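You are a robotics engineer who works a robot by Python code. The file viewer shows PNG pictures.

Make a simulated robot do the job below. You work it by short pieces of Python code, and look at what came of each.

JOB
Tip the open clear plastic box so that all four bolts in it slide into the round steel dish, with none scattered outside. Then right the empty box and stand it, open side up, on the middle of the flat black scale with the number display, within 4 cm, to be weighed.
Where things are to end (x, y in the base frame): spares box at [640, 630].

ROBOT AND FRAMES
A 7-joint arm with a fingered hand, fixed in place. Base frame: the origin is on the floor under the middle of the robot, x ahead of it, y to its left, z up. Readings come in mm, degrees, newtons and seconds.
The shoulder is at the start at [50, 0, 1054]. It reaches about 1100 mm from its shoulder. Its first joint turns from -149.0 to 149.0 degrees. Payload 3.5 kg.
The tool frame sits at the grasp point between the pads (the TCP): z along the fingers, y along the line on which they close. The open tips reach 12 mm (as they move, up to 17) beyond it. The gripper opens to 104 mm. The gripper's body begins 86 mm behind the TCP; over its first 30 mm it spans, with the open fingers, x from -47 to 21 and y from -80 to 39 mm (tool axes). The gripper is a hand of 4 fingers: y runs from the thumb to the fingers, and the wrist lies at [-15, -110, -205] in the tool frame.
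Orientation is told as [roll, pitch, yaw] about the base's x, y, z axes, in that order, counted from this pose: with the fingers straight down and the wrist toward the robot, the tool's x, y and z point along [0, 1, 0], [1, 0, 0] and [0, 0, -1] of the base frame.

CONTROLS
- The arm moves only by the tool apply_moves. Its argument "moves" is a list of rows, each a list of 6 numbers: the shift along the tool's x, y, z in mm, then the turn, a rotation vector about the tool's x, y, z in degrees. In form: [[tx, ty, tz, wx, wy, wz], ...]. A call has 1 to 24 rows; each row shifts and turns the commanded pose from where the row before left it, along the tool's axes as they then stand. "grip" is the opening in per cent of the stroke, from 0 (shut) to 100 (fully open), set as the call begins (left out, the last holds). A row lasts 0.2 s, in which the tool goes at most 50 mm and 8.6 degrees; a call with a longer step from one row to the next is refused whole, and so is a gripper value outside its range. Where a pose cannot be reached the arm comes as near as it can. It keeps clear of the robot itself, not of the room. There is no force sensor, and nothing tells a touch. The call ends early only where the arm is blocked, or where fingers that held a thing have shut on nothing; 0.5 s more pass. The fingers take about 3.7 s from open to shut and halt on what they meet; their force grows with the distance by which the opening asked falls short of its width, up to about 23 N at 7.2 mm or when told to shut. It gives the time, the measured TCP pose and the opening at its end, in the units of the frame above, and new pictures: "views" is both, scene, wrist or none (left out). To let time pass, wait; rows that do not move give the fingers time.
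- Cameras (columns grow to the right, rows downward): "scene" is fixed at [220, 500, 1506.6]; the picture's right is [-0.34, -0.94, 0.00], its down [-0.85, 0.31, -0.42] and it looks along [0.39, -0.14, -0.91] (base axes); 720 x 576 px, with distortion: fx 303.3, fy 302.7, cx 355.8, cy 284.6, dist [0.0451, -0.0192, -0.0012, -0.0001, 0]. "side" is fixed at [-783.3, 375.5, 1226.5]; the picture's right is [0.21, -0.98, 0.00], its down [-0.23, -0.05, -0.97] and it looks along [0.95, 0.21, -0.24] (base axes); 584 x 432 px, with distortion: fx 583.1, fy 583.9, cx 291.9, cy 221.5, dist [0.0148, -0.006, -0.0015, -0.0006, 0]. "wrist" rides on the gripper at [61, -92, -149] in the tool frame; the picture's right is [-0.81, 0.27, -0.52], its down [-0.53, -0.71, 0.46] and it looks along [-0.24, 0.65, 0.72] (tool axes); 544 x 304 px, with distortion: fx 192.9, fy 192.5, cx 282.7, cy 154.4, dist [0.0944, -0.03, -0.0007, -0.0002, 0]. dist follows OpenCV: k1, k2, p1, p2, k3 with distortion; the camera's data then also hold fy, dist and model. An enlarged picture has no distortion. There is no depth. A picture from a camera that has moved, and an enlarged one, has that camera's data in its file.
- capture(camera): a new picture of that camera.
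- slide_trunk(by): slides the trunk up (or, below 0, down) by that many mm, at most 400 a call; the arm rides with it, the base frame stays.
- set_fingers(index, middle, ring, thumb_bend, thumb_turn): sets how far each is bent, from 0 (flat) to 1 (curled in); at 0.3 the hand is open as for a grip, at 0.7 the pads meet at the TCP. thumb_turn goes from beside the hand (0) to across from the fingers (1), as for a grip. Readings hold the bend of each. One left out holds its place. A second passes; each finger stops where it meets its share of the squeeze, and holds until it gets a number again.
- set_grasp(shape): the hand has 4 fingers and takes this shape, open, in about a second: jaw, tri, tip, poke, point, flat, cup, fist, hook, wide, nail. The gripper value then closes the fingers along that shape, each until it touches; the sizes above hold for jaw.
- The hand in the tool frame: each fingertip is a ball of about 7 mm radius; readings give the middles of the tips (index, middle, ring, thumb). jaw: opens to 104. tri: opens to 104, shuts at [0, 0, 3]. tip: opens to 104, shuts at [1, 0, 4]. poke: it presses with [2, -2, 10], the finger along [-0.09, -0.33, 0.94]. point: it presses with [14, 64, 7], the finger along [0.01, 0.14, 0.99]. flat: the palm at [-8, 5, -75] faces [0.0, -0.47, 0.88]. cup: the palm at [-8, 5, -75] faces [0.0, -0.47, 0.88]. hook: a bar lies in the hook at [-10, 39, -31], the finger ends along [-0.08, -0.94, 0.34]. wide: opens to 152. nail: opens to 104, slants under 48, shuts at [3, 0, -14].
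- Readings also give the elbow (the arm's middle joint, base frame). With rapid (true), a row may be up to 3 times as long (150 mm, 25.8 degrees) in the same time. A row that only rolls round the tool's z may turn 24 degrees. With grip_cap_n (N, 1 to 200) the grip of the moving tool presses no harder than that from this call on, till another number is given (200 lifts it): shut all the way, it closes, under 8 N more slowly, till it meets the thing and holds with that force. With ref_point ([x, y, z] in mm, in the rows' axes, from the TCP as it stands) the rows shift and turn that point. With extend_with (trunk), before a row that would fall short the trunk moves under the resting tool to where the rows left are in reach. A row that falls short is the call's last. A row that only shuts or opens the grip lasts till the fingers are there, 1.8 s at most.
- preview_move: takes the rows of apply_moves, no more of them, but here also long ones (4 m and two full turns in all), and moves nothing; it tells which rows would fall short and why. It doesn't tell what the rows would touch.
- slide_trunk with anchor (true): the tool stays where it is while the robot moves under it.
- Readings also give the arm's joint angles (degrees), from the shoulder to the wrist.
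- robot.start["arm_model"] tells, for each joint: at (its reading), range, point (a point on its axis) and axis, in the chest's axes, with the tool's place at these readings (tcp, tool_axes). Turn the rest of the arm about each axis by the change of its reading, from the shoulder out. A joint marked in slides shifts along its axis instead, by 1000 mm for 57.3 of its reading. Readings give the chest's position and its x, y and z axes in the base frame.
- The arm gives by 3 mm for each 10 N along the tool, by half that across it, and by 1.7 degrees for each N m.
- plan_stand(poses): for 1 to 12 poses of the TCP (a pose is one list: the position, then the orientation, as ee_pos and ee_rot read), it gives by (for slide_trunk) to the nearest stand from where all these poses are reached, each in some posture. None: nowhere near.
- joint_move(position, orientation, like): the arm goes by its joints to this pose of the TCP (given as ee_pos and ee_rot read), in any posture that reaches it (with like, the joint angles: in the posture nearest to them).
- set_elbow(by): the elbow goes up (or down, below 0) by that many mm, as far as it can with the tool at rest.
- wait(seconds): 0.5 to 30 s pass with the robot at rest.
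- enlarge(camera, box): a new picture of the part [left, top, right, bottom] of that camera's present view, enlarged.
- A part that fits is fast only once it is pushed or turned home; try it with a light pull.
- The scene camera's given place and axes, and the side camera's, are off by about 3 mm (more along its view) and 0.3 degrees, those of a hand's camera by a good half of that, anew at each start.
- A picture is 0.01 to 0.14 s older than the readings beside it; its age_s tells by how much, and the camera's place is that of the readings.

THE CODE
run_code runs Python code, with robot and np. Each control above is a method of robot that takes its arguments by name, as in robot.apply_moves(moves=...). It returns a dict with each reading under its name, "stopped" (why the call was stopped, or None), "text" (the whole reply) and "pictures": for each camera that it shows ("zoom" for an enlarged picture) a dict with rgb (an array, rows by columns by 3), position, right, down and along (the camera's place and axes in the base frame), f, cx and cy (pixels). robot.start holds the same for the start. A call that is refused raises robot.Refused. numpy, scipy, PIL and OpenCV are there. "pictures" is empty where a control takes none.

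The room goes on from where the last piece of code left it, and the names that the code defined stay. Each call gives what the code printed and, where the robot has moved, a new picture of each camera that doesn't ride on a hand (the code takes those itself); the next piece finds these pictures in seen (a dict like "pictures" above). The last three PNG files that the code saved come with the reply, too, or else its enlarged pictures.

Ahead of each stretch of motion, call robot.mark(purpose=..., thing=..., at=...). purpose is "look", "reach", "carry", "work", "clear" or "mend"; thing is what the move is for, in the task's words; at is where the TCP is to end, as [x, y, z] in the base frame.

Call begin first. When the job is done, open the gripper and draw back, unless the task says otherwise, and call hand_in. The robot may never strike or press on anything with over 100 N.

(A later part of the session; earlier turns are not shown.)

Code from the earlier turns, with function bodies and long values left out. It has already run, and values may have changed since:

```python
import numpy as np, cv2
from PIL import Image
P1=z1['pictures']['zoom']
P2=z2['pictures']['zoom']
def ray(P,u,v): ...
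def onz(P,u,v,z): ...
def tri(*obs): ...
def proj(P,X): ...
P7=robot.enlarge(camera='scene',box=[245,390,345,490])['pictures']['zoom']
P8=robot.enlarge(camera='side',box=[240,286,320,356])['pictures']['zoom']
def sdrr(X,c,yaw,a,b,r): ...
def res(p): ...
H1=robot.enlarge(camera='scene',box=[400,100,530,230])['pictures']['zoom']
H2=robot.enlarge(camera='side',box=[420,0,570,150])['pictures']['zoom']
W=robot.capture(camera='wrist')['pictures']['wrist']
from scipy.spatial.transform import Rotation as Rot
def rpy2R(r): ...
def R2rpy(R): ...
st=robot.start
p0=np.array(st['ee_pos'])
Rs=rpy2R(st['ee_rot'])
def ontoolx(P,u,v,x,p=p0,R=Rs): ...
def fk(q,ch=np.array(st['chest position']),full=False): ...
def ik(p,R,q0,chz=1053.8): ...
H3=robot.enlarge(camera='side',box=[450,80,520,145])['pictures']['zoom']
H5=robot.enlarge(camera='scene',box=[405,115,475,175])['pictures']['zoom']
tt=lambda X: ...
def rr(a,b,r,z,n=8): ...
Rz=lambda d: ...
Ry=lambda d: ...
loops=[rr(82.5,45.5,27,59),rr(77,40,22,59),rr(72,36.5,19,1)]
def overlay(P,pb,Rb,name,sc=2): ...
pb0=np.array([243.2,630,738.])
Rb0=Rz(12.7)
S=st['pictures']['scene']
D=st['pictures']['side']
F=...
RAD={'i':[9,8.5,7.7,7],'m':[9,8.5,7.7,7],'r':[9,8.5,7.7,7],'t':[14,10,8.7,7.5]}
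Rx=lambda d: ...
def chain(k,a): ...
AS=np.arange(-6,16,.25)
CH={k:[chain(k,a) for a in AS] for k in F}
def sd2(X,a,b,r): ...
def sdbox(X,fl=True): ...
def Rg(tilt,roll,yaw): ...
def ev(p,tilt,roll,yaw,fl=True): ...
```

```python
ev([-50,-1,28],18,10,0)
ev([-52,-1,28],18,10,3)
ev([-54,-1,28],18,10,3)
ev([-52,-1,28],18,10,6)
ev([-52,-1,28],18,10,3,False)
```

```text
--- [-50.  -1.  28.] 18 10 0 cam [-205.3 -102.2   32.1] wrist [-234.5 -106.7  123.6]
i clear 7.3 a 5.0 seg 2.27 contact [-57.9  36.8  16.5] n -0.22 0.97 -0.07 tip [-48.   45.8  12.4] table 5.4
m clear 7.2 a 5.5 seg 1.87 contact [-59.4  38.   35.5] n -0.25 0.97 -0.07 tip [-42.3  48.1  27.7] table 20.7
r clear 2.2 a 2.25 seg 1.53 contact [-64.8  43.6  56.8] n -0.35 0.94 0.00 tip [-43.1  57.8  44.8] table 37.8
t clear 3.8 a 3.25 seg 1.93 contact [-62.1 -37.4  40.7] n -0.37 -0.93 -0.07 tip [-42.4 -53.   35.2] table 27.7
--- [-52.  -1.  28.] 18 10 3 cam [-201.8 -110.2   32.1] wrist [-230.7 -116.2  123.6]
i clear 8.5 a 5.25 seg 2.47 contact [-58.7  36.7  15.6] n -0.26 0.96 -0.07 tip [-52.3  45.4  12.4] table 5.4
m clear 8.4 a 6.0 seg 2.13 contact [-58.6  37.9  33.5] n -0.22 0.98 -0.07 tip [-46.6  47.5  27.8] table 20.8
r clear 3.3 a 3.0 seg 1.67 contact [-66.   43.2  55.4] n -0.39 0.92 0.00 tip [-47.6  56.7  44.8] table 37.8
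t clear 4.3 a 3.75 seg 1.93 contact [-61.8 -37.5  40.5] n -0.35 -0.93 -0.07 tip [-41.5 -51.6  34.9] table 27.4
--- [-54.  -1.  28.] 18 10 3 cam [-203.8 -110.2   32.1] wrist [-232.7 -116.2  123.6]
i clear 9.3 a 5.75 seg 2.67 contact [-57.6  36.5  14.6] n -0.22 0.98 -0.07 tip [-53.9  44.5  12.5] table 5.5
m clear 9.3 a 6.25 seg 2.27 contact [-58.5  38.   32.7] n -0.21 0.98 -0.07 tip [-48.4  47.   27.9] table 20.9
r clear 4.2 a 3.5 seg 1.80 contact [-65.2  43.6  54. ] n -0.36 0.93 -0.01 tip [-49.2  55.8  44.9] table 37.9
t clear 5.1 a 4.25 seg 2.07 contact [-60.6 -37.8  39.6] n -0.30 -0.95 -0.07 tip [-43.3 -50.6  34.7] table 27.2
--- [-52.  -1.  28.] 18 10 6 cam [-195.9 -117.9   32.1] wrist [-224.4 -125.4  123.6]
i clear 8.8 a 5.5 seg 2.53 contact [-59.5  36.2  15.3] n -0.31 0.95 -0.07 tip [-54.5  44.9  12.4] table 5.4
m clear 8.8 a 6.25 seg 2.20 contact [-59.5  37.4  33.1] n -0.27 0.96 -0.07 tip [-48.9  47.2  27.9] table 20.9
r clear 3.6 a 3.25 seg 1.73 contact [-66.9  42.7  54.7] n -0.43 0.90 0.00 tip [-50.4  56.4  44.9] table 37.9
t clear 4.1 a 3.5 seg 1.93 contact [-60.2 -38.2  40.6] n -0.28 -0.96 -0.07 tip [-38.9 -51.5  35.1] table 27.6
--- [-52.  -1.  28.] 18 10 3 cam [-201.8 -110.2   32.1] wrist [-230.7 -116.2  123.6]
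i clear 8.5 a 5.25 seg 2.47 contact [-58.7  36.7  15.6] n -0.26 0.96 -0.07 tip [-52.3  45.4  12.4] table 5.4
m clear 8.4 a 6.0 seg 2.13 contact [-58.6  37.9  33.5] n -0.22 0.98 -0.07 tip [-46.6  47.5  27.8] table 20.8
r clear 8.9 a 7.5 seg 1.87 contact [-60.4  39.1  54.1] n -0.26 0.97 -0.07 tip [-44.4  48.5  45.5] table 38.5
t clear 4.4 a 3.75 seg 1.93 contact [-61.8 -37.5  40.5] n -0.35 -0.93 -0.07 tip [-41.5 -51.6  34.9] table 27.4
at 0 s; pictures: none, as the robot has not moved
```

```python
from scipy.special import comb
pG=np.array([-50,-1,28.]);RG=Rg(19,10,2)
gp=pb0+Rb0@pG;gR=Rb0@RG
pre=gp-gR[:,2]*48
def bez(P,s):
    n=len(P)-1;return sum(comb(n,k)*s**k*(1-s)**(n-k)*np.array(P[k],float) for k in range(n+1))
def slerp(Ra,Rb,s): return Ra@Rot.from_rotvec(s*Rot.from_matrix(Ra.T@Rb).as_rotvec()).as_matrix()
def sample(fn,vmax,wmax,ein=2.5,eout=3.5):
    ss=np.linspace(0,1,401);ps=[fn(s) for s in ss]
    c=[0]
    for (a,A),(b,B) in zip(ps,ps[1:]):
        c.append(c[-1]+((np.linalg.norm(b-a)/vmax)**4+(np.degrees(Rot.from_matrix(A.T@B).magnitude())/wmax)**4)**.25+1e-9)
    for n in range(1,300):
        k=np.arange(n);w=np.minimum(1,np.minimum((k+.7)/ein,(n-k-.3)/eout))
        if w.sum()>=c[-1]:break
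    return [fn(s) for s in np.interp(np.cumsum(w)/w.sum()*c[-1],c,ss)]
def rows(cur,poses):
    out=[];p,R=cur
    for q,Q in poses:
        out.append([float(x) for x in np.r_[R.T@(q-p),np.degrees(Rot.from_matrix(R.T@Q).as_rotvec())]]);p,R=q,Q
    return out
HX=np.vstack([chain(k,0)[0] for k in F]+[[[61,-92,-149],[-15,-110,-205],[-12,-55,-130],[-12,-10,-100]]]);HR=np.r_[np.concatenate([chain(k,0)[1] for k in F]),20,72,45,38]
def check(poses,q,boxpose=None):
    for p,R in poses:
        q,e=ik(p,R,q);X=HX@R.T+p
        s=''
        if boxpose: s='box %.1f'%(sdbox((X-boxpose[0])@boxpose[1])-HR).min()
        print(p,R2rpy(R),q,'%.1f'%e,'low %.0f'%(X[:,2]-HR).min(),s)
    return q
cur=(p0,Rs)
path=sample(lambda s:(bez([p0,[440,480,1010],[150,560,900],pre],s),slerp(Rs,gR,1-(1-s)**1.3)),45,8)
check(path,st['joint angles'],(pb0,Rb0))
mv=rows(cur,path);print(len(mv));print(robot.preview_move(moves=mv)['text'])
print('later')
lip=np.array([82.5,0,59])
def boxtcp(pb,Rb): return pb+Rb@pG,Rb@RG
L=[(gp,gR)]
for t in (0,30,60,90,110,125,135):
    Rb=Rz(5)@Ry(t);L.append(boxtcp(np.array([350,808,790+max(0,59*np.cos(np.radians(t)))])-Rb@lip,Rb))
for y in (0,-15,-45):L.append(boxtcp(np.array([643,632,755]),Rz(y)))
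check(L,ik(pre,gR,[-90,70,3,3,-90,-50,0])[0]);
```

```text
[ 505.7  257.1 1113.8] [-0.8 -0.8  1.6] [-35.2 122.1   2.7   2.7 -20.4 -89.5  27.4] 0.0 low 1103 box 476.9
[ 498.7  276.5 1104.4] [-3.  -3.   5.3] [-38.5 120.8   2.5   2.5 -22.8 -87.   26.4] 0.0 low 1091 box 456.6
[ 486.5  304.2 1090.3] [-6.6 -5.9 11. ] [-43.2 118.6   2.2   2.2 -26.3 -83.4  24.9] 0.0 low 1074 box 427.1
[ 472.1  330.6 1076.1] [-10.4  -8.4  16.9] [-47.8 116.3   2.    2.  -29.8 -80.   23.6] 0.0 low 1058 box 398.2
[ 455.6  355.7 1061.6] [-14.5 -10.5  22.9] [-52.3 113.9   1.7   1.7 -33.3 -76.6  22.4] 0.0 low 1041 box 370.0
[ 437.3  379.7 1046.9] [-18.8 -12.2  29.1] [-56.7 111.3   1.5   1.5 -36.8 -73.4  21.4] 0.0 low 1025 box 342.6
[ 417.4  402.4 1031.9] [-23.3 -13.4  35.5] [-61.  108.5   1.3   1.3 -40.4 -70.4  20.6] 0.0 low 1008 box 316.0
[ 396.   423.9 1016.6] [-27.9 -14.1  41.9] [-65.2 105.6   1.1   1.1 -44.  -67.6  19.9] 0.0 low 993 box 284.6
[ 373.4  444.2 1001. ] [-32.5 -14.2  48.4] [-69.3 102.6   1.    1.  -47.6 -65.   19.3] 0.0 low 977 box 250.5
[349.8 463.5 985. ] [-37.2 -13.9  54.8] [-73.2  99.6   0.9   0.9 -51.1 -62.6  18.8] 0.0 low 961 box 217.8
[325.6 481.6 968.6] [-41.7 -13.1  61.1] [-77.   96.4   0.8   0.8 -54.6 -60.3  18.4] 0.0 low 946 box 187.2
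[300.8 498.8 951.7] [-46.1 -11.8  67.4] [-80.6  93.3   0.8   0.8 -58.  -58.1  17.9] 0.0 low 930 box 159.8
[275.9 515.1 934.2] [-50.3 -10.1  73.4] [-83.9  90.1   0.9   0.9 -61.3 -56.1  17.3] 0.0 low 915 box 135.4
[251.1 530.5 915.9] [-54.3  -7.9  79.3] [-87.   86.9   1.    1.  -64.5 -54.1  16.6] 0.0 low 899 box 113.1
[226.9 545.1 896.5] [-58.   -5.3  85.1] [-89.9  83.8   1.2   1.2 -67.5 -52.   15.6] 0.0 low 882 box 91.1
[203.8 559.1 875.9] [-61.4  -2.4  90.6] [-92.3  80.7   1.4   1.4 -70.4 -49.8  14.5] 0.0 low 865 box 67.5
[182.6 572.6 853.5] [-64.6   0.9  96. ] [-94.3  77.6   1.6   1.6 -73.3 -47.2  13.2] 0.0 low 839 box 41.9
[164.7 585.9 828.5] [-67.4   4.4 101.3] [-95.8  74.4   1.9   1.9 -76.3 -44.3  11.8] 0.0 low 810 box 13.7
[154.6 596.3 806.1] [-69.4   7.2 105.1] [-96.3  71.8   2.2   2.2 -78.9 -41.7  11. ] 0.0 low 785 box 12.5
[151.1 603.4 789.5] [-70.4   8.9 107.3] [-96.3  70.    2.5   2.5 -80.8 -39.8  10.9] 0.0 low 767 box 18.3
[150.7 606.5 781.6] [-70.7   9.5 108. ] [-96.1  69.2   2.6   2.6 -81.8 -39.2  11.3] 0.0 low 758 box 18.4
21
would fall short: row 19, 20 (row 19: the arm would meet the robot's body; short by 8.0 mm and 2.0 degrees; no clear posture reaches the last pose from here; it does with the tool turned by [-5.0, 14.0, -2.0] degrees about the base axes; with extend_with the robot looks for a place from which the rows are in reach)
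fingertips at the last pose, as now bent (base frame): [[136.0, 660.0, 764.0], [141.0, 666.0, 780.0], [142.0, 669.0, 797.0], [172.0, 552.0, 790.0]]
later
[194.6 618.  766. ] [-70.7   9.5 108. ] [-90.6  67.9   3.    3.  -84.7 -33.9  12.5] 0.0 low 743 
[218.1 795.5 818. ] [-70.7   9.5 100.3] [-90.   78.3   8.1   8.1 -71.6 -42.8  -1.6] 0.0 low 795 
[220.3 795.7 880.5] [-40.7   5.6 104.3] [-83.7  90.1   8.    8.  -24.2 -46.5 -26.8] 0.0 low 861 
[257.3 798.9 918.7] [-11.1   0.2 105.8] [-72.7  95.5   9.2   9.2  13.2 -59.4 -39.9] 0.0 low 907 
[319.2 804.3 922.5] [ 18.4  -5.2 104.5] [-61.7  93.4  11.4  11.4  41.6 -73.9 -42.2] 0.0 low 907 
[366.2 808.4 925.1] [ 38.3  -8.1 102.1] [-55.9  90.3  13.1  13.1  57.3 -83.5 -38.8] 0.0 low 907 
[400.5 811.4 916.3] [53.4 -9.7 99.8] [-52.8  86.9  14.3  14.3  68.4 -89.5 -34.7] 0.0 low 897 
[421.6 813.3 905.6] [ 63.6 -10.4  98. ] [-51.2  84.3  15.1  15.1  75.6 -92.8 -31.4] 0.0 low 885 
[593. 631. 783.] [-70.7   9.5  95.3] [-54.9  74.8   7.3   7.3 -63.8 -14.1 -18.1] 0.0 low 760 
[594.4 644.  783. ] [-70.7   9.5  80.3] [-59.5  75.6   8.5   8.5 -73.2 -32.2  -2.5] 0.0 low 760 
[606.9 666.6 783. ] [-70.7   9.5  50.3] [-63.8  77.7  11.8  11.8 -72.4 -64.7   8. ] 0.0 low 760
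at 0 s; pictures: scene, side
```

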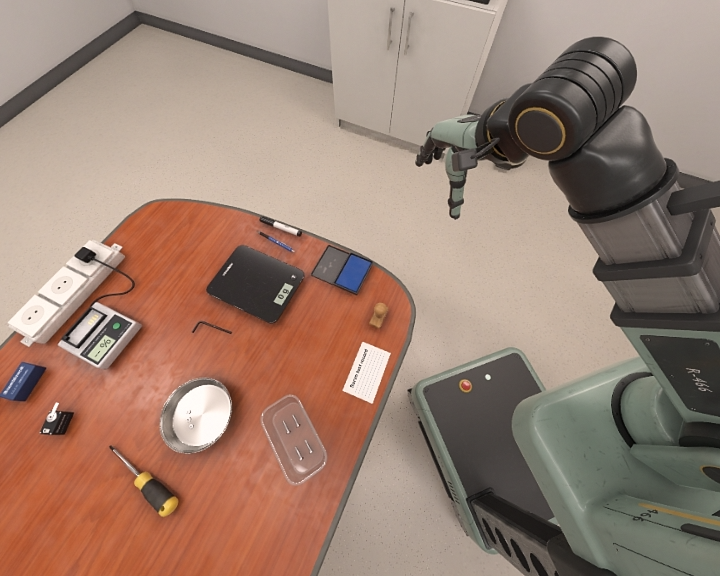

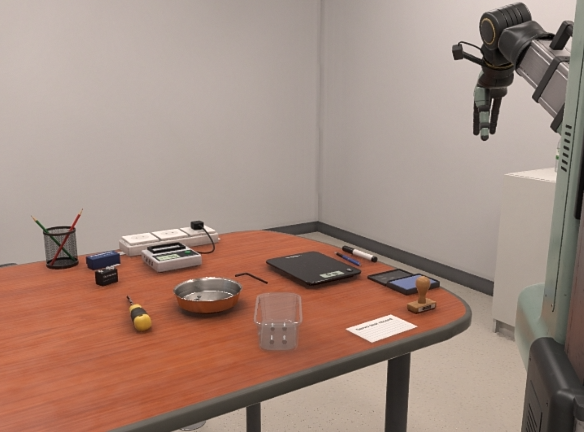

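```python
L=[(pre,gR),(gp,gR)]
for t in (0,30,60,90,110,125,140):
    Rb=Rz(-10)@Ry(t);L.append(boxtcp(np.array([348,810,790+max(0,59*np.cos(np.radians(t)))])-Rb@lip,Rb))
L.append(boxtcp(np.array([643,632,755]),Rz(-12)))
r=robot.plan_stand(poses=[[float(x) for x in np.r_[p,R2rpy(R)]] for p,R in L]);print(r['text'])
for chz in (974,954,934):
    q=[-90,70,3,3,-90,-50,0];print(chz)
    for p,R in L:
        q,e=ik(p,R,q,chz);print(p,q)
```

```text
by: None
974
[150.7 606.5 781.6] [-96.1  78.4   2.    2.  -71.2 -41.3  -2.5]
[194.6 618.  766. ] [-90.6  76.8   2.3   2.3 -72.2 -35.7  -2.7]
[217.3 832.  818. ] [-92.2  85.6  10.2  10.2 -68.4 -61.2  -2.8]
[219.6 831.6 880.5] [-86.4  96.2   9.9   9.9 -34.5 -60.6 -11.3]
[256.1 825.2 918.7] [-75.7 101.4  10.1  10.1   0.5 -63.2 -19. ]
[317.3 814.4 922.5] [-63.3  99.4  10.8  10.8  34.  -68.4 -24.6]
[363.8 806.2 925.1] [-56.3  96.   11.7  11.7  53.8 -74.  -25.3]
[397.7 800.2 916.3] [-52.2  92.2  12.4  12.4  67.4 -78.  -24.4]
[428.2 794.8 898.9] [-49.4  87.6  13.1  13.1  80.1 -81.5 -22.6]
[593.9 641.4 783. ] [-58.7  82.1   7.8   7.8 -62.  -31.2 -16.5]
954
[150.7 606.5 781.6] [-96.1  80.8   1.9   1.9 -68.7 -42.1  -5.9]
[194.6 618.  766. ] [-90.6  79.1   2.2   2.2 -69.2 -36.5  -6.5]
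[217.3 832.  818. ] [-92.2  87.1  10.1  10.1 -67.6 -61.7  -4.4]
[219.6 831.6 880.5] [-86.4  97.7   9.9   9.9 -34.  -61.9 -12.3]
[256.1 825.2 918.7] [-75.7 102.9  10.2  10.2   0.4 -64.7 -19. ]
[317.3 814.4 922.5] [-63.3 100.8  10.9  10.9  33.7 -69.6 -23.7]
[363.8 806.2 925.1] [-56.3  97.4  11.8  11.8  53.5 -74.9 -24.1]
[397.7 800.2 916.3] [-52.2  93.6  12.4  12.4  67.1 -78.5 -23.1]
[428.2 794.8 898.9] [-49.4  88.9  13.   13.   79.9 -81.7 -21.2]
[593.9 641.4 783. ] [-58.7  83.7   7.7   7.7 -59.6 -32.  -19.3]
934
[150.7 606.5 781.6] [-96.1  83.3   1.8   1.8 -66.2 -43.1  -9.2]
[194.6 618.  766. ] [-90.7  81.5   2.1   2.1 -66.3 -37.4 -10.1]
[217.3 832.  818. ] [-92.2  88.6  10.1  10.1 -66.9 -62.3  -6. ]
[219.6 831.6 880.5] [-86.4  99.3  10.   10.  -33.6 -63.2 -13.2]
[256.1 825.2 918.7] [-75.7 104.3  10.4  10.4   0.4 -66.1 -19. ]
[317.3 814.4 922.5] [-63.3 102.3  11.1  11.1  33.4 -70.8 -22.9]
[363.8 806.2 925.1] [-56.3  98.8  11.8  11.8  53.2 -75.7 -22.9]
[397.7 800.2 916.3] [-52.2  94.9  12.4  12.4  66.8 -79.  -21.8]
[428.2 794.8 898.9] [-49.4  90.2  13.   13.   79.7 -81.9 -19.9]
[593.9 641.4 783. ] [-58.7  85.5   7.7   7.7 -57.3 -32.9 -22. ]
at 0 s; pictures: scene, side
```

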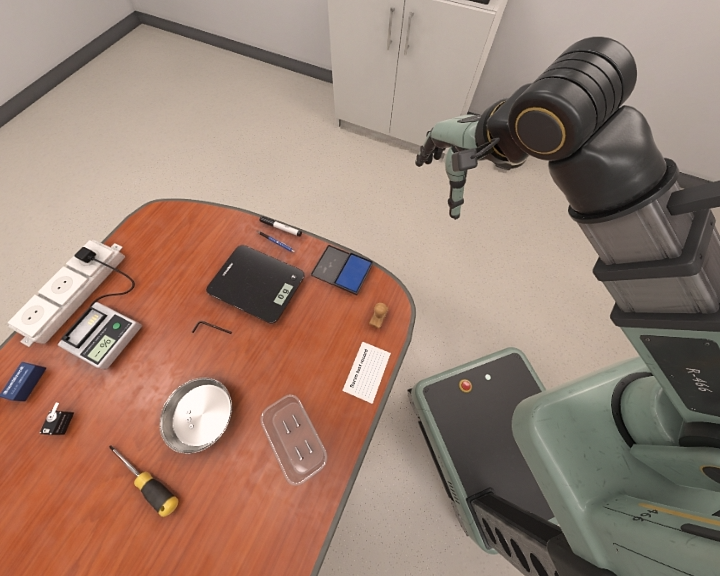

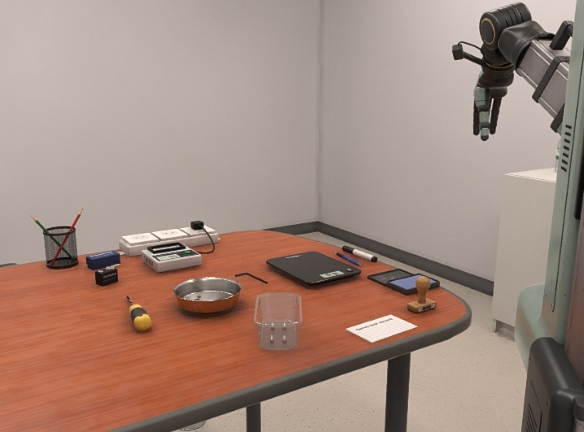

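```python
ps=lambda L:robot.plan_stand(poses=[[float(x) for x in np.r_[p,R2rpy(R)]] for p,R in L])['text']
for l in L: print(l[0],ps([l]))
for dz in (50,100,150):
    pth=sample(lambda s:(bez([p0,[440,480,1010+dz],[150,560,900+dz],pre+[0,0,dz]],s),slerp(Rs,gR,1-(1-s)**1.3)),45,8)
    print(dz,robot.preview_move(moves=rows(cur,pth+[(gp+[0,0,dz],gR)]))['text'])
```

```text
[150.7 606.5 781.6] by: None
[194.6 618.  766. ] by: 0.0
[217.3 832.  818. ] by: -100.0
[219.6 831.6 880.5] by: 0.0
[256.1 825.2 918.7] by: 0.0
[317.3 814.4 922.5] by: 0.0
[363.8 806.2 925.1] by: 0.0
[397.7 800.2 916.3] by: None
[428.2 794.8 898.9] by: None
[593.9 641.4 783. ] by: 0.0
50 would fall short: row 19, 20 (row 19: the arm would meet the robot's body; short by 9.0 mm and 2.0 degrees; another posture of the arm reaches the last pose; with extend_with the robot looks for a place from which the rows are in reach)
fingertips at the last pose, as now bent (base frame): [[180.0, 672.0, 799.0], [185.0, 677.0, 814.0], [186.0, 680.0, 831.0], [216.0, 563.0, 824.0]]
100 would fall short: row 19, 20 (row 19: the arm would meet the robot's body; short by 10.0 mm and 2.0 degrees; another posture of the arm reaches the last pose; with extend_with the robot looks for a place from which the rows are in reach)
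fingertips at the last pose, as now bent (base frame): [[180.0, 672.0, 849.0], [185.0, 677.0, 864.0], [186.0, 681.0, 881.0], [216.0, 563.0, 874.0]]
150 would fall short: row 19, 20 (row 19: the arm would meet the robot's body; short by 10.0 mm and 2.0 degrees; another posture of the arm reaches the last pose; with extend_with the robot looks for a place from which the rows are in reach)
fingertips at the last pose, as now bent (base frame): [[180.0, 672.0, 899.0], [185.0, 677.0, 914.0], [186.0, 681.0, 931.0], [216.0, 563.0, 924.0]]
at 0 s; pictures: scene, side
```

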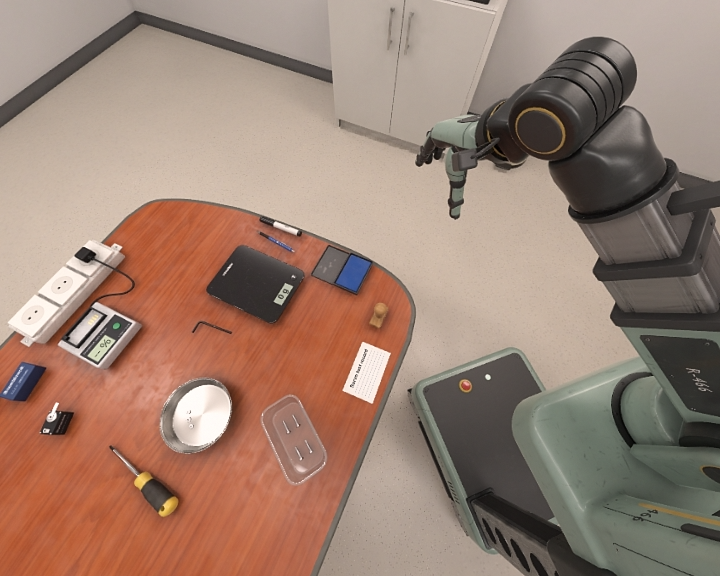

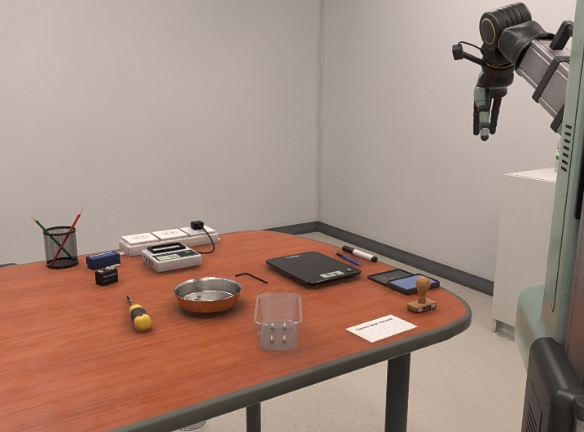

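```python
pre=pb0+Rb0@np.array([-70,-1,60.])
for yaw in (5,-10,-25):
    L=[(np.array([325,481,968.]),slerp(Rs,gR,.6)),(pre,gR),(gp,gR)]
    for t in (15,30,60,90,100,110,115,120,125,130,135,140,150):
        Rb=Rz(yaw if t>20 else 5)@Ry(t);L.append(boxtcp(np.array([348,810,780+max(0,59*np.cos(np.radians(t)))])-Rb@lip,Rb))
    print(yaw,robot.preview_move(moves=rows(cur,L))['text'])
    check(L,st['joint angles'])
```

```text
5 would fall short: row 11, 12, 13, 14, 15, 16 (row 11: joint 3, 4 at its end (1 is at the shoulder); short by 11.0 mm and 5.0 degrees; no clear posture reaches the last pose from here; with extend_with the robot looks for a place from which the rows are in reach)
fingertips at the last pose, as now bent (base frame): [[440.0, 873.0, 888.0], [442.0, 877.0, 872.0], [449.0, 881.0, 856.0], [452.0, 760.0, 861.0]]
[325. 481. 968.] [-46.1 -11.8  67.4] [-76.9  95.6   0.5   0.5 -55.2 -56.4  13.2] 0.0 low 947 
[175.1 613.6 798. ] [-70.7   9.5 108. ] [-93.1  71.2   2.6   2.6 -79.7 -36.6   7.4] 0.0 low 775 
[194.6 618.  766. ] [-70.7   9.5 108. ] [-90.6  67.9   3.    3.  -84.7 -33.9  12.5] 0.0 low 743 
[212.6 797.1 841.3] [-55.7   7.8 102.6] [-87.8  83.9   7.9   7.9 -48.  -42.5 -14. ] 0.0 low 820 
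[218.3 797.7 870.5] [-40.7   5.6 104.3] [-83.8  89.2   8.    8.  -24.7 -45.8 -26.1] 0.0 low 851 
[255.3 800.9 908.7] [-11.1   0.2 105.8] [-72.9  94.7   9.2   9.2  13.2 -58.6 -39.9] 0.0 low 897 
[317.2 806.3 912.5] [ 18.4  -5.2 104.5] [-61.9  92.7  11.4  11.4  41.7 -73.3 -42.6] 0.0 low 897 
[340.6 808.3 915.9] [ 28.3  -6.8 103.4] [-58.8  91.4  12.2  12.2  49.7 -78.4 -41.3] 0.0 low 899 
[364.2 810.4 915.1] [ 38.3  -8.1 102.1] [-56.1  89.7  13.1  13.1  57.4 -83.  -39.3] 0.0 low 897 
[375.9 811.4 913.2] [ 43.3  -8.7 101.4] [-54.9  88.6  13.5  13.5  61.1 -85.2 -38.1] 0.0 low 895 
[387.3 812.4 910.2] [ 48.4  -9.3 100.6] [-53.9  87.5  13.9  13.9  64.8 -87.2 -36.7] 0.0 low 892 
[398.5 813.4 906.3] [53.4 -9.7 99.8] [-52.9  86.3  14.3  14.3  68.4 -89.1 -35.3] 0.0 low 887 
[409.3 814.4 901.4] [ 58.5 -10.1  98.9] [-52.1  85.   14.7  14.7  72.  -90.8 -33.7] 0.0 low 881 
[419.6 815.3 895.6] [ 63.6 -10.4  98. ] [-51.4  83.7  15.1  15.1  75.6 -92.4 -32. ] 0.0 low 875 
[429.4 816.1 888.9] [ 68.6 -10.6  97.1] [-50.7  82.3  15.5  15.5  79.2 -93.9 -30.2] 0.0 low 856 
[447.  817.7 873.1] [ 78.8 -10.8  95.2] [-49.8  79.4  16.1  16.1  86.4 -96.5 -26.3] 0.0 low 805 
-10 would fall short: row 16 (row 16: joint 3, 4 at its end (1 is at the shoulder); short by 13.0 mm and 5.0 degrees; the last pose is in reach with the trunk moved by -150.0 mm; with extend_with the robot looks for a place from which the rows are in reach)
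fingertips at the last pose, as now bent (base frame): [[453.0, 847.0, 888.0], [456.0, 851.0, 872.0], [464.0, 853.0, 856.0], [436.0, 735.0, 861.0]]
[325. 481. 968.] [-46.1 -11.8  67.4] [-76.9  95.6   0.5   0.5 -55.2 -56.4  13.2] 0.0 low 947 
[175.1 613.6 798. ] [-70.7   9.5 108. ] [-93.1  71.2   2.6   2.6 -79.7 -36.6   7.4] 0.0 low 775 
[194.6 618.  766. ] [-70.7   9.5 108. ] [-90.6  67.9   3.    3.  -84.7 -33.9  12.5] 0.0 low 743 
[212.6 797.1 841.3] [-55.7   7.8 102.6] [-87.8  83.9   7.9   7.9 -48.  -42.5 -14. ] 0.0 low 820 
[219.6 831.6 870.5] [-40.7   5.6  89.3] [-86.4  89.3   9.8   9.8 -37.1 -55.   -6.5] 0.0 low 851 
[256.1 825.2 908.7] [-11.1   0.2  90.8] [-75.7  94.5   9.7   9.7   0.5 -56.3 -19.1] 0.0 low 897 
[317.3 814.4 912.5] [18.4 -5.2 89.5] [-63.3  92.8  10.6  10.6  35.7 -63.  -28.8] 0.0 low 897 
[340.4 810.3 915.9] [28.3 -6.8 88.4] [-59.6  91.5  11.   11.   46.  -66.7 -30.2] 0.0 low 899 
[363.8 806.2 915.1] [38.3 -8.1 87.1] [-56.3  89.6  11.6  11.6  55.5 -70.3 -30.8] 0.0 low 897 
[375.3 804.2 913.2] [43.3 -8.7 86.4] [-54.8  88.5  11.8  11.8  60.  -72.2 -30.8] 0.0 low 895 
[386.6 802.2 910.2] [48.4 -9.3 85.6] [-53.4  87.3  12.1  12.1  64.4 -73.9 -30.6] 0.0 low 892 
[397.7 800.2 906.3] [53.4 -9.7 84.8] [-52.2  86.   12.4  12.4  68.7 -75.7 -30.3] 0.0 low 887 
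[408.3 798.3 901.4] [ 58.5 -10.1  83.9] [-51.1  84.6  12.7  12.7  72.9 -77.4 -29.8] 0.0 low 881 
[418.5 796.6 895.6] [ 63.6 -10.4  83. ] [-50.2  83.1  13.   13.   77.  -79.  -29.2] 0.0 low 875 
[428.2 794.8 888.9] [ 68.6 -10.6  82.1] [-49.4  81.6  13.3  13.3  81.  -80.5 -28.5] 0.0 low 856 
[445.6 791.8 873.1] [ 78.8 -10.8  80.2] [-48.1  78.4  13.9  13.9  89.  -83.3 -26.7] 0.0 low 805 
-25 every row is in reach
fingertips at the last pose, as now bent (base frame): [[460.0, 819.0, 888.0], [463.0, 822.0, 872.0], [471.0, 822.0, 856.0], [414.0, 715.0, 861.0]]
[325. 481. 968.] [-46.1 -11.8  67.4] [-76.9  95.6   0.5   0.5 -55.2 -56.4  13.2] 0.0 low 947 
[175.1 613.6 798. ] [-70.7   9.5 108. ] [-93.1  71.2   2.6   2.6 -79.7 -36.6   7.4] 0.0 low 775 
[194.6 618.  766. ] [-70.7   9.5 108. ] [-90.6  67.9   3.    3.  -84.7 -33.9  12.5] 0.0 low 743 
[212.6 797.1 841.3] [-55.7   7.8 102.6] [-87.8  83.9   7.9   7.9 -48.  -42.5 -14. ] 0.0 low 820 
[229.5 864.1 870.5] [-40.7   5.6  74.3] [-87.4  89.3  11.7  11.7 -43.9 -65.5   7.4] 0.0 low 851 
[263.2 848.4 908.7] [-11.1   0.2  75.8] [-77.8  94.4  10.5  10.5 -11.9 -57.9   1.2] 0.0 low 897 
[319.5 822.2 912.5] [18.4 -5.2 74.5] [-65.3  92.8   9.9   9.9  25.9 -54.3 -11.6] 0.0 low 897 
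[340.8 812.3 915.9] [28.3 -6.8 73.4] [-61.2  91.6  10.   10.   38.6 -55.4 -16. ] 0.0 low 899 
[362.2 802.3 915.1] [38.3 -8.1 72.1] [-57.5  89.6  10.1  10.1  50.8 -57.3 -20. ] 0.0 low 897 
[372.9 797.3 913.2] [43.3 -8.7 71.4] [-55.8  88.4  10.2  10.2  56.6 -58.5 -21.7] 0.0 low 895 
[383.3 792.4 910.2] [48.4 -9.3 70.6] [-54.2  87.1  10.3  10.3  62.2 -59.8 -23.2] 0.0 low 892 
[393.4 787.7 906.3] [53.4 -9.7 69.8] [-52.7  85.6  10.5  10.5  67.7 -61.2 -24.5] 0.0 low 887 
[403.2 783.1 901.4] [ 58.5 -10.1  68.9] [-51.4  84.1  10.7  10.7  72.9 -62.7 -25.6] 0.0 low 881 
[412.6 778.8 895.6] [ 63.6 -10.4  68. ] [-50.2  82.5  10.8  10.8  78.  -64.2 -26.5] 0.0 low 875 
[421.5 774.6 888.9] [ 68.6 -10.6  67.1] [-49.2  80.8  11.   11.   83.  -65.8 -27.3] 0.0 low 856 
[437.5 767.1 873.1] [ 78.8 -10.8  65.2] [-47.7  77.2  11.5  11.5  92.4 -69.1 -28.2] 0.0 low 805
at 0 s; pictures: scene, side
```

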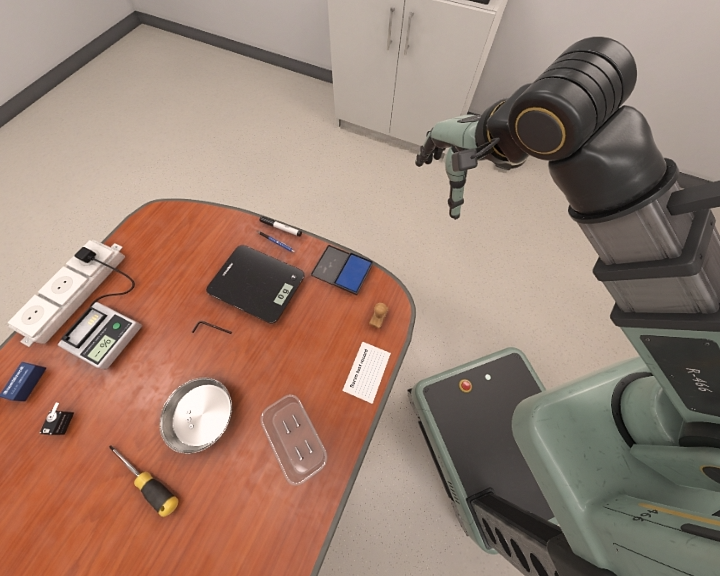

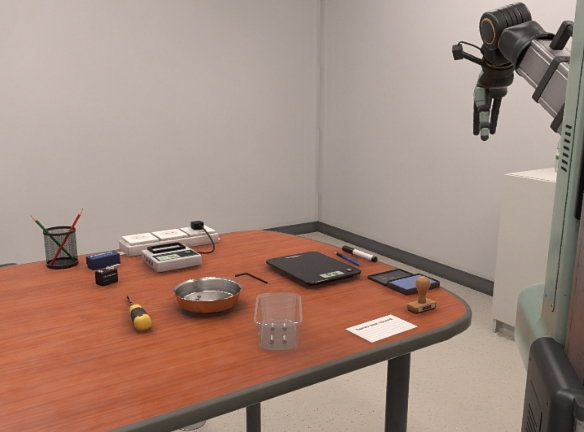

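```python
pre=pb0+Rb0@np.array([-72,-1,68.])
path=sample(lambda s:(bez([p0,[430,490,1020],pre+[10,-15,130],pre],s),slerp(Rs,gR,1-(1-s)**1.4)),45,8)
check(path,st['joint angles'],(pb0,Rb0))
mv=rows(cur,path);print(len(mv));print(robot.preview_move(moves=mv)['text'])
```

```text
[ 505.5  256.9 1114.3] [-0.8 -0.8  1.6] [-35.2 122.2   2.7   2.7 -20.4 -89.6  27.4] 0.0 low 1103 box 477.4
[ 498.5  276.1 1106.4] [-3.  -3.   5.4] [-38.4 121.    2.5   2.5 -22.8 -87.2  26.2] 0.0 low 1093 box 458.1
[ 486.7  303.7 1094.7] [-6.6 -5.9 11.1] [-43.1 119.1   2.3   2.3 -26.2 -83.8  24.6] 0.0 low 1079 box 430.4
[ 473.3  330.4 1082.8] [-10.5  -8.5  17. ] [-47.7 117.    2.1   2.1 -29.7 -80.4  23. ] 0.0 low 1064 box 403.2
[ 458.3  356.3 1070.8] [-14.6 -10.6  23.1] [-52.1 114.8   1.9   1.9 -33.1 -77.2  21.5] 0.0 low 1050 box 376.6
[ 442.   381.3 1058.5] [-19.  -12.2  29.4] [-56.3 112.4   1.7   1.7 -36.4 -74.   20.1] 0.0 low 1036 box 350.6
[ 424.3  405.3 1046.1] [-23.5 -13.4  35.8] [-60.4 109.9   1.5   1.5 -39.8 -71.   18.8] 0.0 low 1023 box 325.3
[ 405.5  428.5 1033.3] [-28.2 -14.1  42.4] [-64.3 107.3   1.4   1.4 -43.  -68.1  17.5] 0.0 low 1009 box 299.3
[ 385.5  450.7 1020.2] [-32.9 -14.2  48.9] [-68.1 104.7   1.4   1.4 -46.3 -65.3  16.3] 0.0 low 996 box 267.9
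[ 364.6  471.9 1006.6] [-37.6 -13.9  55.4] [-71.7 101.9   1.3   1.3 -49.4 -62.6  15.1] 0.0 low 983 box 237.7
[343.  492.1 992.5] [-42.2 -13.   61.9] [-75.1  99.2   1.3   1.3 -52.5 -60.   13.8] 0.0 low 970 box 209.4
[320.7 511.3 977.7] [-46.7 -11.6  68.2] [-78.3  96.4   1.3   1.3 -55.4 -57.5  12.5] 0.0 low 957 box 183.8
[297.9 529.4 962.1] [-50.9  -9.8  74.4] [-81.3  93.5   1.4   1.4 -58.3 -55.   11.1] 0.0 low 943 box 161.7
[275.1 546.4 945.4] [-54.9  -7.5  80.3] [-84.   90.7   1.4   1.4 -61.1 -52.5   9.7] 0.0 low 929 box 142.2
[252.3 562.2 927.3] [-58.6  -4.8  86.1] [-86.6  87.8   1.6   1.6 -63.7 -50.    8.1] 0.0 low 914 box 121.4
[230.1 576.7 907.4] [-62.   -1.8  91.6] [-88.8  84.8   1.7   1.7 -66.3 -47.4   6.6] 0.0 low 895 box 98.4
[209.1 589.8 884.8] [-65.1   1.5  97. ] [-90.8  81.7   1.9   1.9 -69.  -44.6   5.1] 0.0 low 870 box 72.5
[190.4 601.2 858.3] [-67.9   5.  102.1] [-92.3  78.3   2.1   2.1 -72.  -41.6   4. ] 0.0 low 840 box 42.5
[178.9 608.5 833.4] [-69.7   7.7 105.7] [-93.1  75.3   2.3   2.3 -75.  -39.    4. ] 0.0 low 812 box 16.1
[174.2 612.1 814.5] [-70.5   9.1 107.6] [-93.3  73.1   2.4   2.4 -77.4 -37.5   5. ] 0.0 low 792 box 6.4
[173.2 613.2 806. ] [-70.7   9.5 108. ] [-93.3  72.1   2.5   2.5 -78.5 -37.    6. ] 0.0 low 783 box 8.0
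21
every row is in reach
fingertips at the last pose, as now bent (base frame): [[158.0, 667.0, 789.0], [164.0, 672.0, 804.0], [164.0, 675.0, 821.0], [195.0, 558.0, 814.0]]
at 0 s; pictures: scene, side
```

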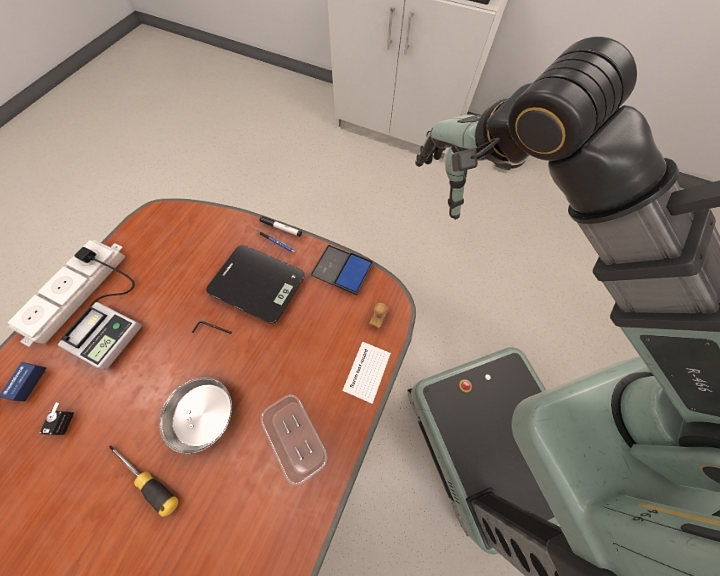

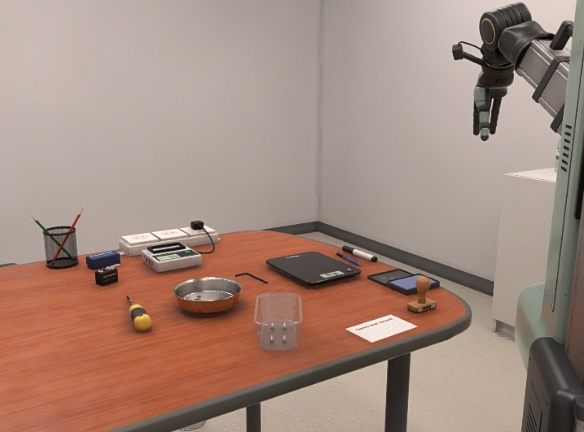

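```python
pre=pb0+Rb0@np.array([-72,2,80.])
path=sample(lambda s:(bez([p0,[430,490,1020],pre+[10,-10,125],pre],s),slerp(Rs,gR,1-(1-s)**1.4)),45,8)
def go(path,**kw):
    global cur,last
    last=robot.apply_moves(moves=rows(cur,path),**kw);cur=path[-1]
    print(last['text']);print('cmd',cur[0],R2rpy(cur[1]),last['stopped'])
    return last
robot.mark(purpose='reach',thing='clear plastic box',at=[float(x) for x in gp])
r=go(path,grip=100,views='wrist')
def ov(P,name,pb=None,Rb=None,sc=2,tips=True):
    im=cv2.resize(P['rgb'],None,fx=sc,fy=sc,interpolation=cv2.INTER_CUBIC).copy()
    if pb is not None:
        for L,c in zip(loops[::2],[(0,255,0),(0,200,255)]):
            uv=(proj(P,pb+L@Rb.T)+.5)*sc-.5
            cv2.polylines(im,[np.round(uv).astype(np.int32)],True,c,1,cv2.LINE_AA)
    if tips:
        T=np.array(last['ee_pos'])+np.array(last['fingertips'])@rpy2R(last['ee_rot']).T
        for X,uv in zip(T,(proj(P,T)+.5)*sc-.5):
            cv2.circle(im,tuple(int(round(x)) for x in uv),int(7*P['f']*sc/((X-P['position'])@P['along'])),(255,255,0),1,cv2.LINE_AA)
    Image.fromarray(im).save(name)
A=robot.enlarge(camera='scene',box=[240,385,390,525])['pictures']['zoom']
B=robot.enlarge(camera='side',box=[225,270,345,360])['pictures']['zoom']
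C=r['pictures']['wrist']
ov(A,'a.png',pb0,Rb0);ov(B,'b.png',pb0,Rb0);ov(C,'c.png',pb0,Rb0,sc=3)
```

```text
clock: 5.5
ee_pos: [175.5, 615.8, 817.4]
ee_rot: [-70.7, 9.6, 108.0]
grip_width: 103.6
shape: jaw
bend: [0.3, 0.3, 0.3, 0.3, 0.97]
fingertips: [[5.9, 58.1, 3.5], [-10.6, 58.9, 3.8], [-28.0, 58.9, -0.3], [-0.2, -59.0, 2.5]]
joint angles: [-92.9, 73.8, 2.4, 2.4, -76.1, -37.0, 3.0]
elbow: [33.3, 370.0, 946.7]
joints allow a turn about the tool's z of: [20.0, -130.0]
trunk travel left (down, up): [-539.0, 171.0]
chest position: [-0.1, 1.5, 1053.8]
chest axes: [[1.0, 0.0, 0.0011], [0.0, 1.0, -0.0011], [-0.0011, 0.0011, 1.0]]
cmd [172.5 616.1 818. ] [-70.7   9.5 108. ] None
at 6 s; pictures: scene, side, a.png, b.png, c.png
```

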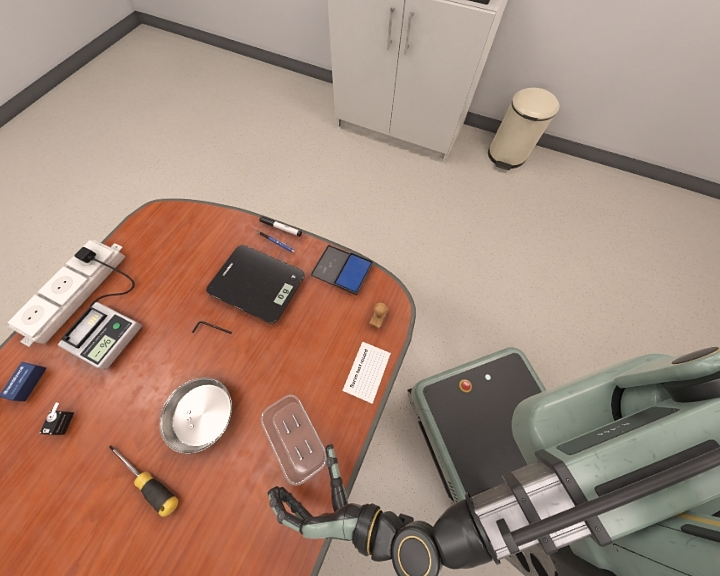

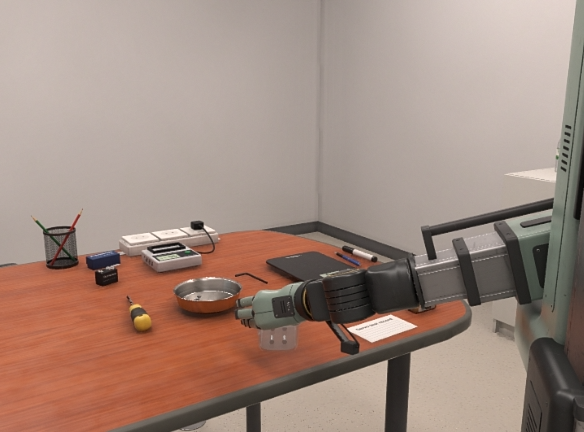

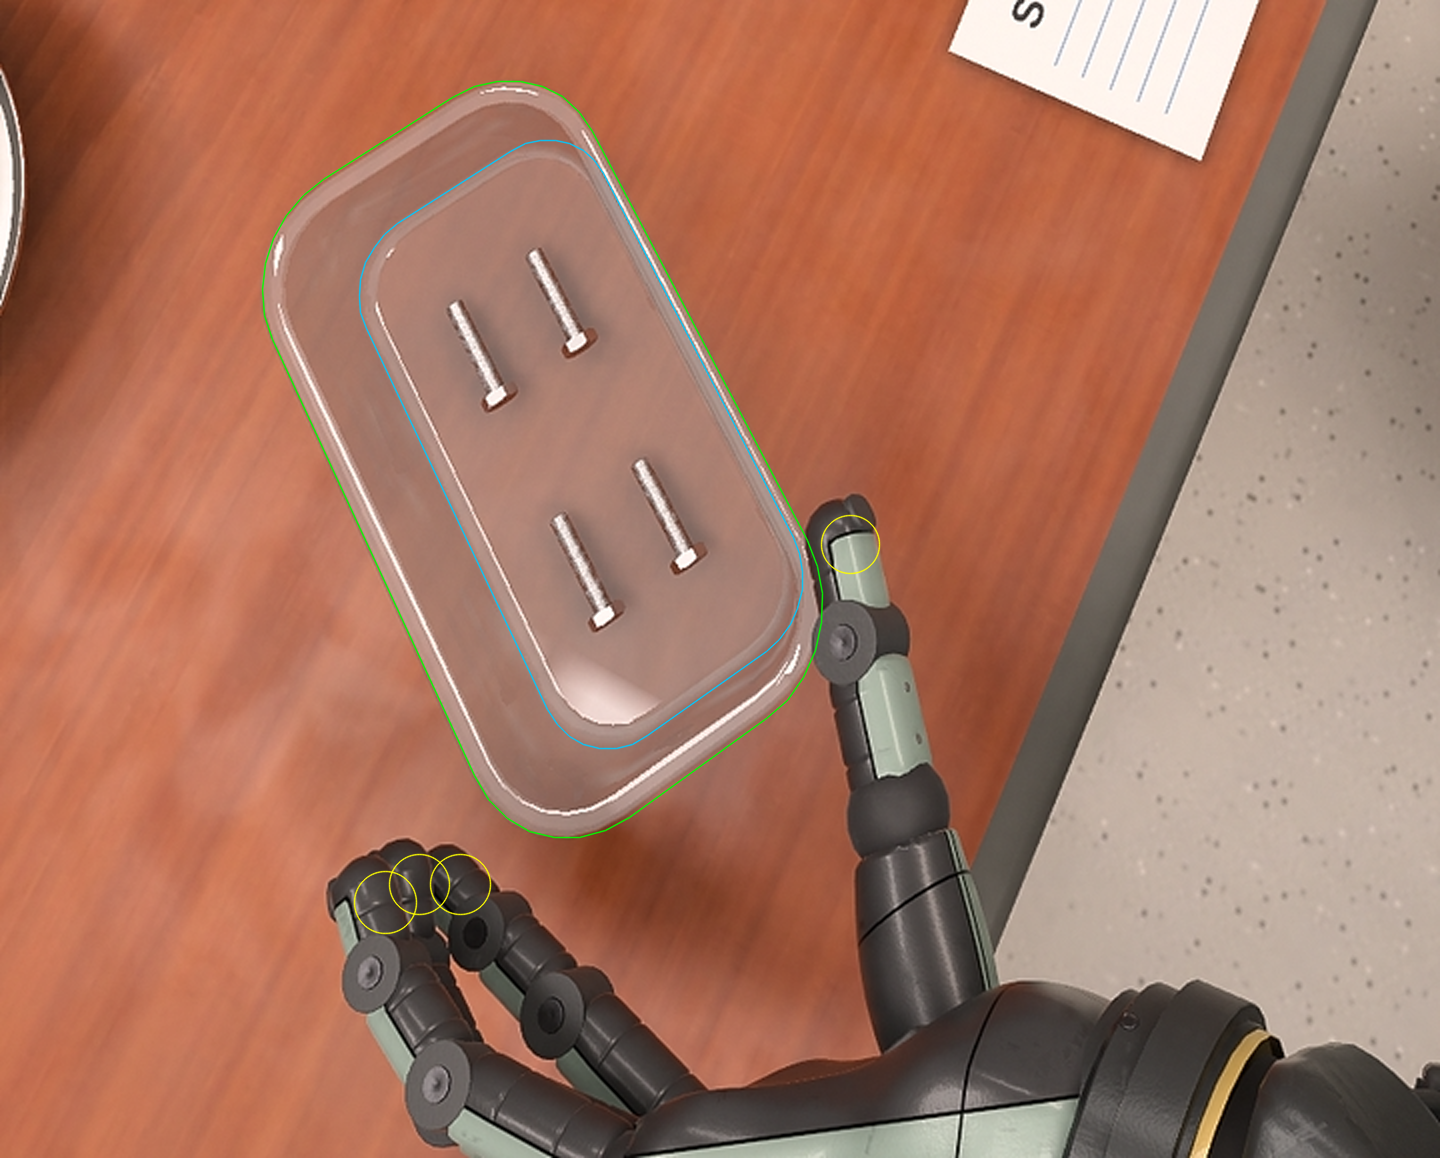

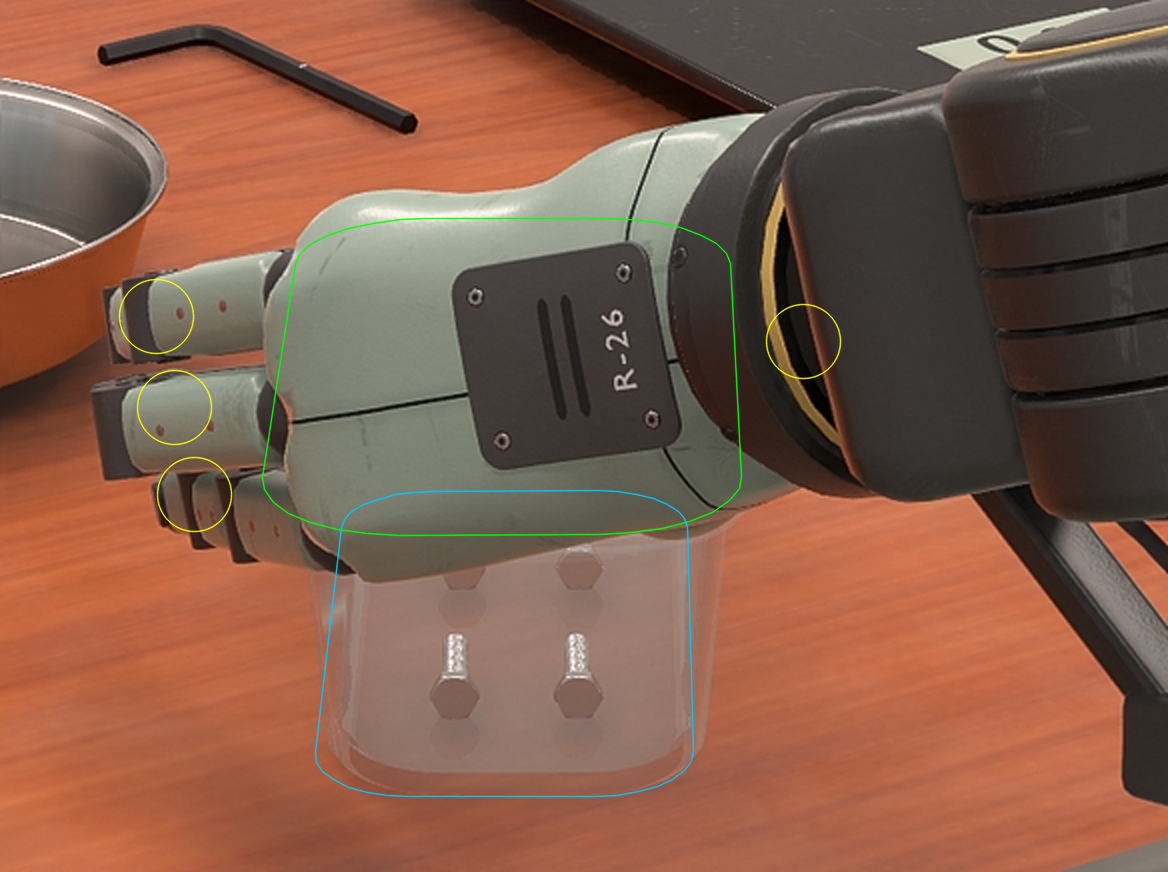

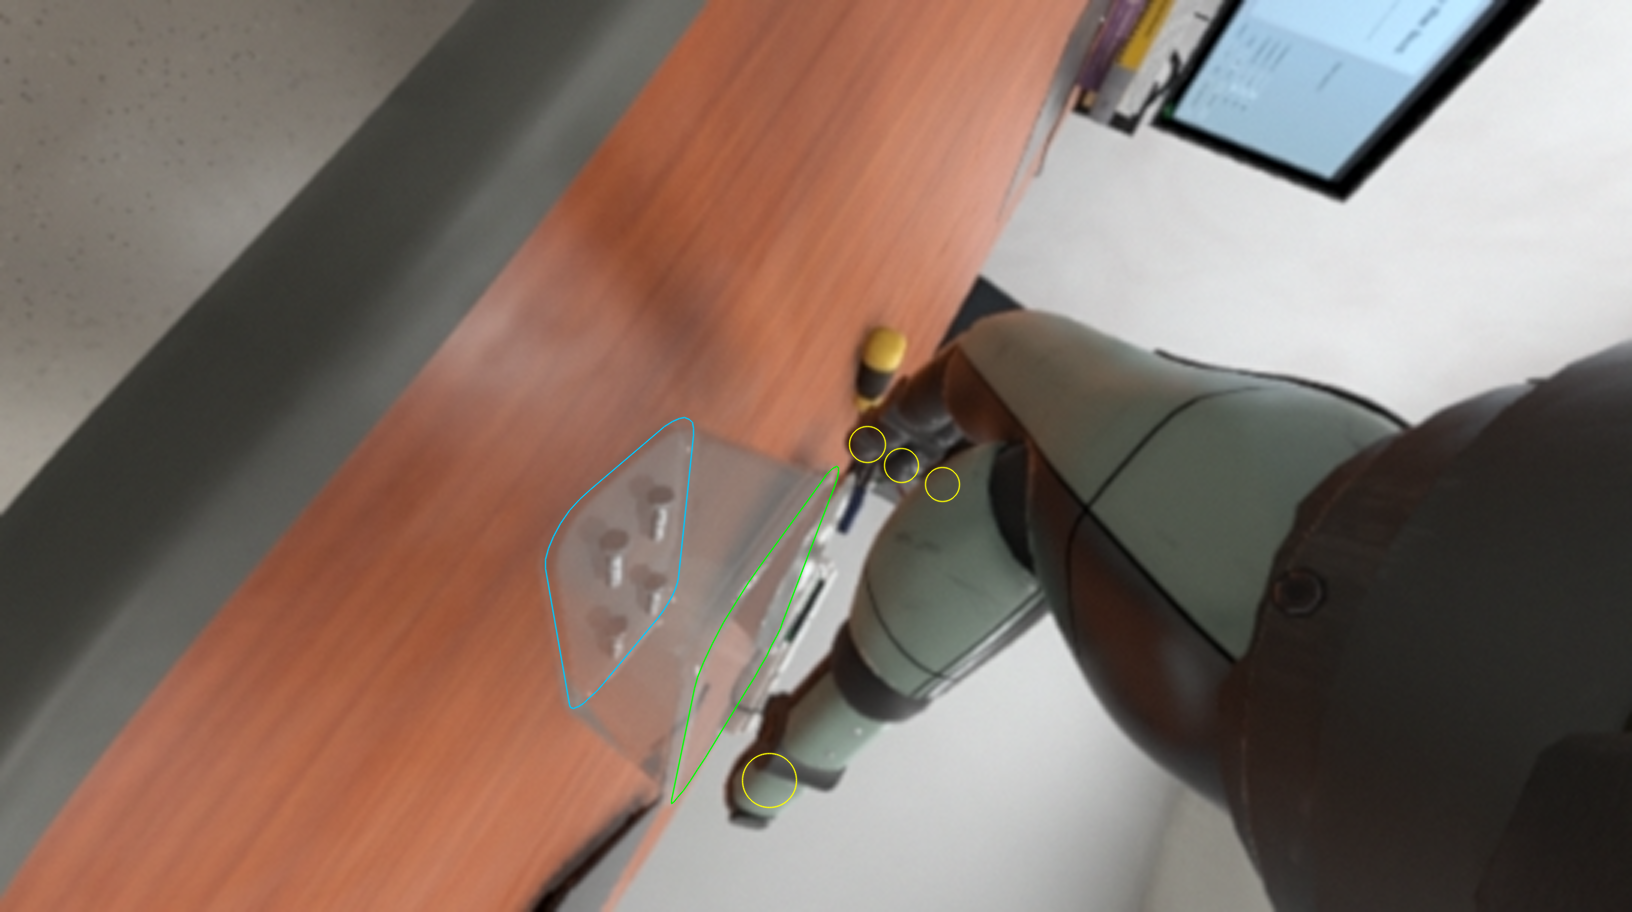

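```python
pm=np.array(last['ee_pos']);Rm=rpy2R(last['ee_rot'])
for n,u,v,x in [('ring tip',372,886,-28),('ring dip',370,973,-38),('ring pip',437,1085,-41),('mid tip',407,871,-10.6),('idx tip',449,874,6),('idx dip',476,933,-1.5),('idx pip',552,1016,-1.5),('th tip',838,532,0),('th ip',843,642,-8.5),('th mp',898,810,1)]:
    print(n,ontoolx(A,u/2,v/2,x,pm,Rm))
for a,b,c in [((328,255),(255,258),(654,583)),((375,223),(314,258),(613,622)),((391,383),(251,322),(659,495)),((438,349),(313,323),(613,541))]:
    c=((c[0]+.5)/3-.5,(c[1]+.5)/3-.5)
    print(tri((P1,*a),(P2,*b))[0],tri((P1,*a),(C,*c)),tri((P2,*b),(C,*c)))
print(robot.capture(camera='wrist')['text'])
```

```text
ring tip [-28.   60.3   4. ]
ring dip [-38.   62.2 -13.6]
ring pip [-41.   55.5 -40.9]
mid tip [-10.6  60.3   7.7]
idx tip [ 6.  59.5  6.8]
idx dip [-1.5 55.1 -9.9]
idx pip [ -1.5  46.2 -34.2]
th tip [  0.  -57.8   6.4]
th ip [ -8.5 -49.7 -16.2]
th mp [  1.  -40.6 -48.5]
[257.9 645.  746.3] (array([258.6, 646. , 743. ]), [np.float64(1.2642383211817283), np.float64(1.2642383211816435)]) (array([259. , 644.1, 744.3]), [np.float64(1.2250412213901611), np.float64(1.2250412213903705)])
[263.5 621.3 746. ] (array([263.9, 622.8, 741. ]), [np.float64(0.6483190354513795), np.float64(0.6483190354512949)]) (array([263.1, 620.5, 743.7]), [np.float64(2.199030054241873), np.float64(2.1990300542420185)])
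[198.5 631.5 746.7] (array([198.8, 632.9, 742.4]), [np.float64(0.8983584452516261), np.float64(0.8983584452515473)]) (array([197.8, 630. , 745.1]), [np.float64(1.698092815837677), np.float64(1.6980928158376558)])
[204.2 608.1 746. ] (array([204.6, 609.2, 742.7]), [np.float64(1.0433503782275935), np.float64(1.043350378227531)]) (array([203.6, 606.6, 744.8]), [np.float64(1.2517445292819256), np.float64(1.251744529281927)])
taken
at 6 s; pictures: none, as the robot has not moved
```

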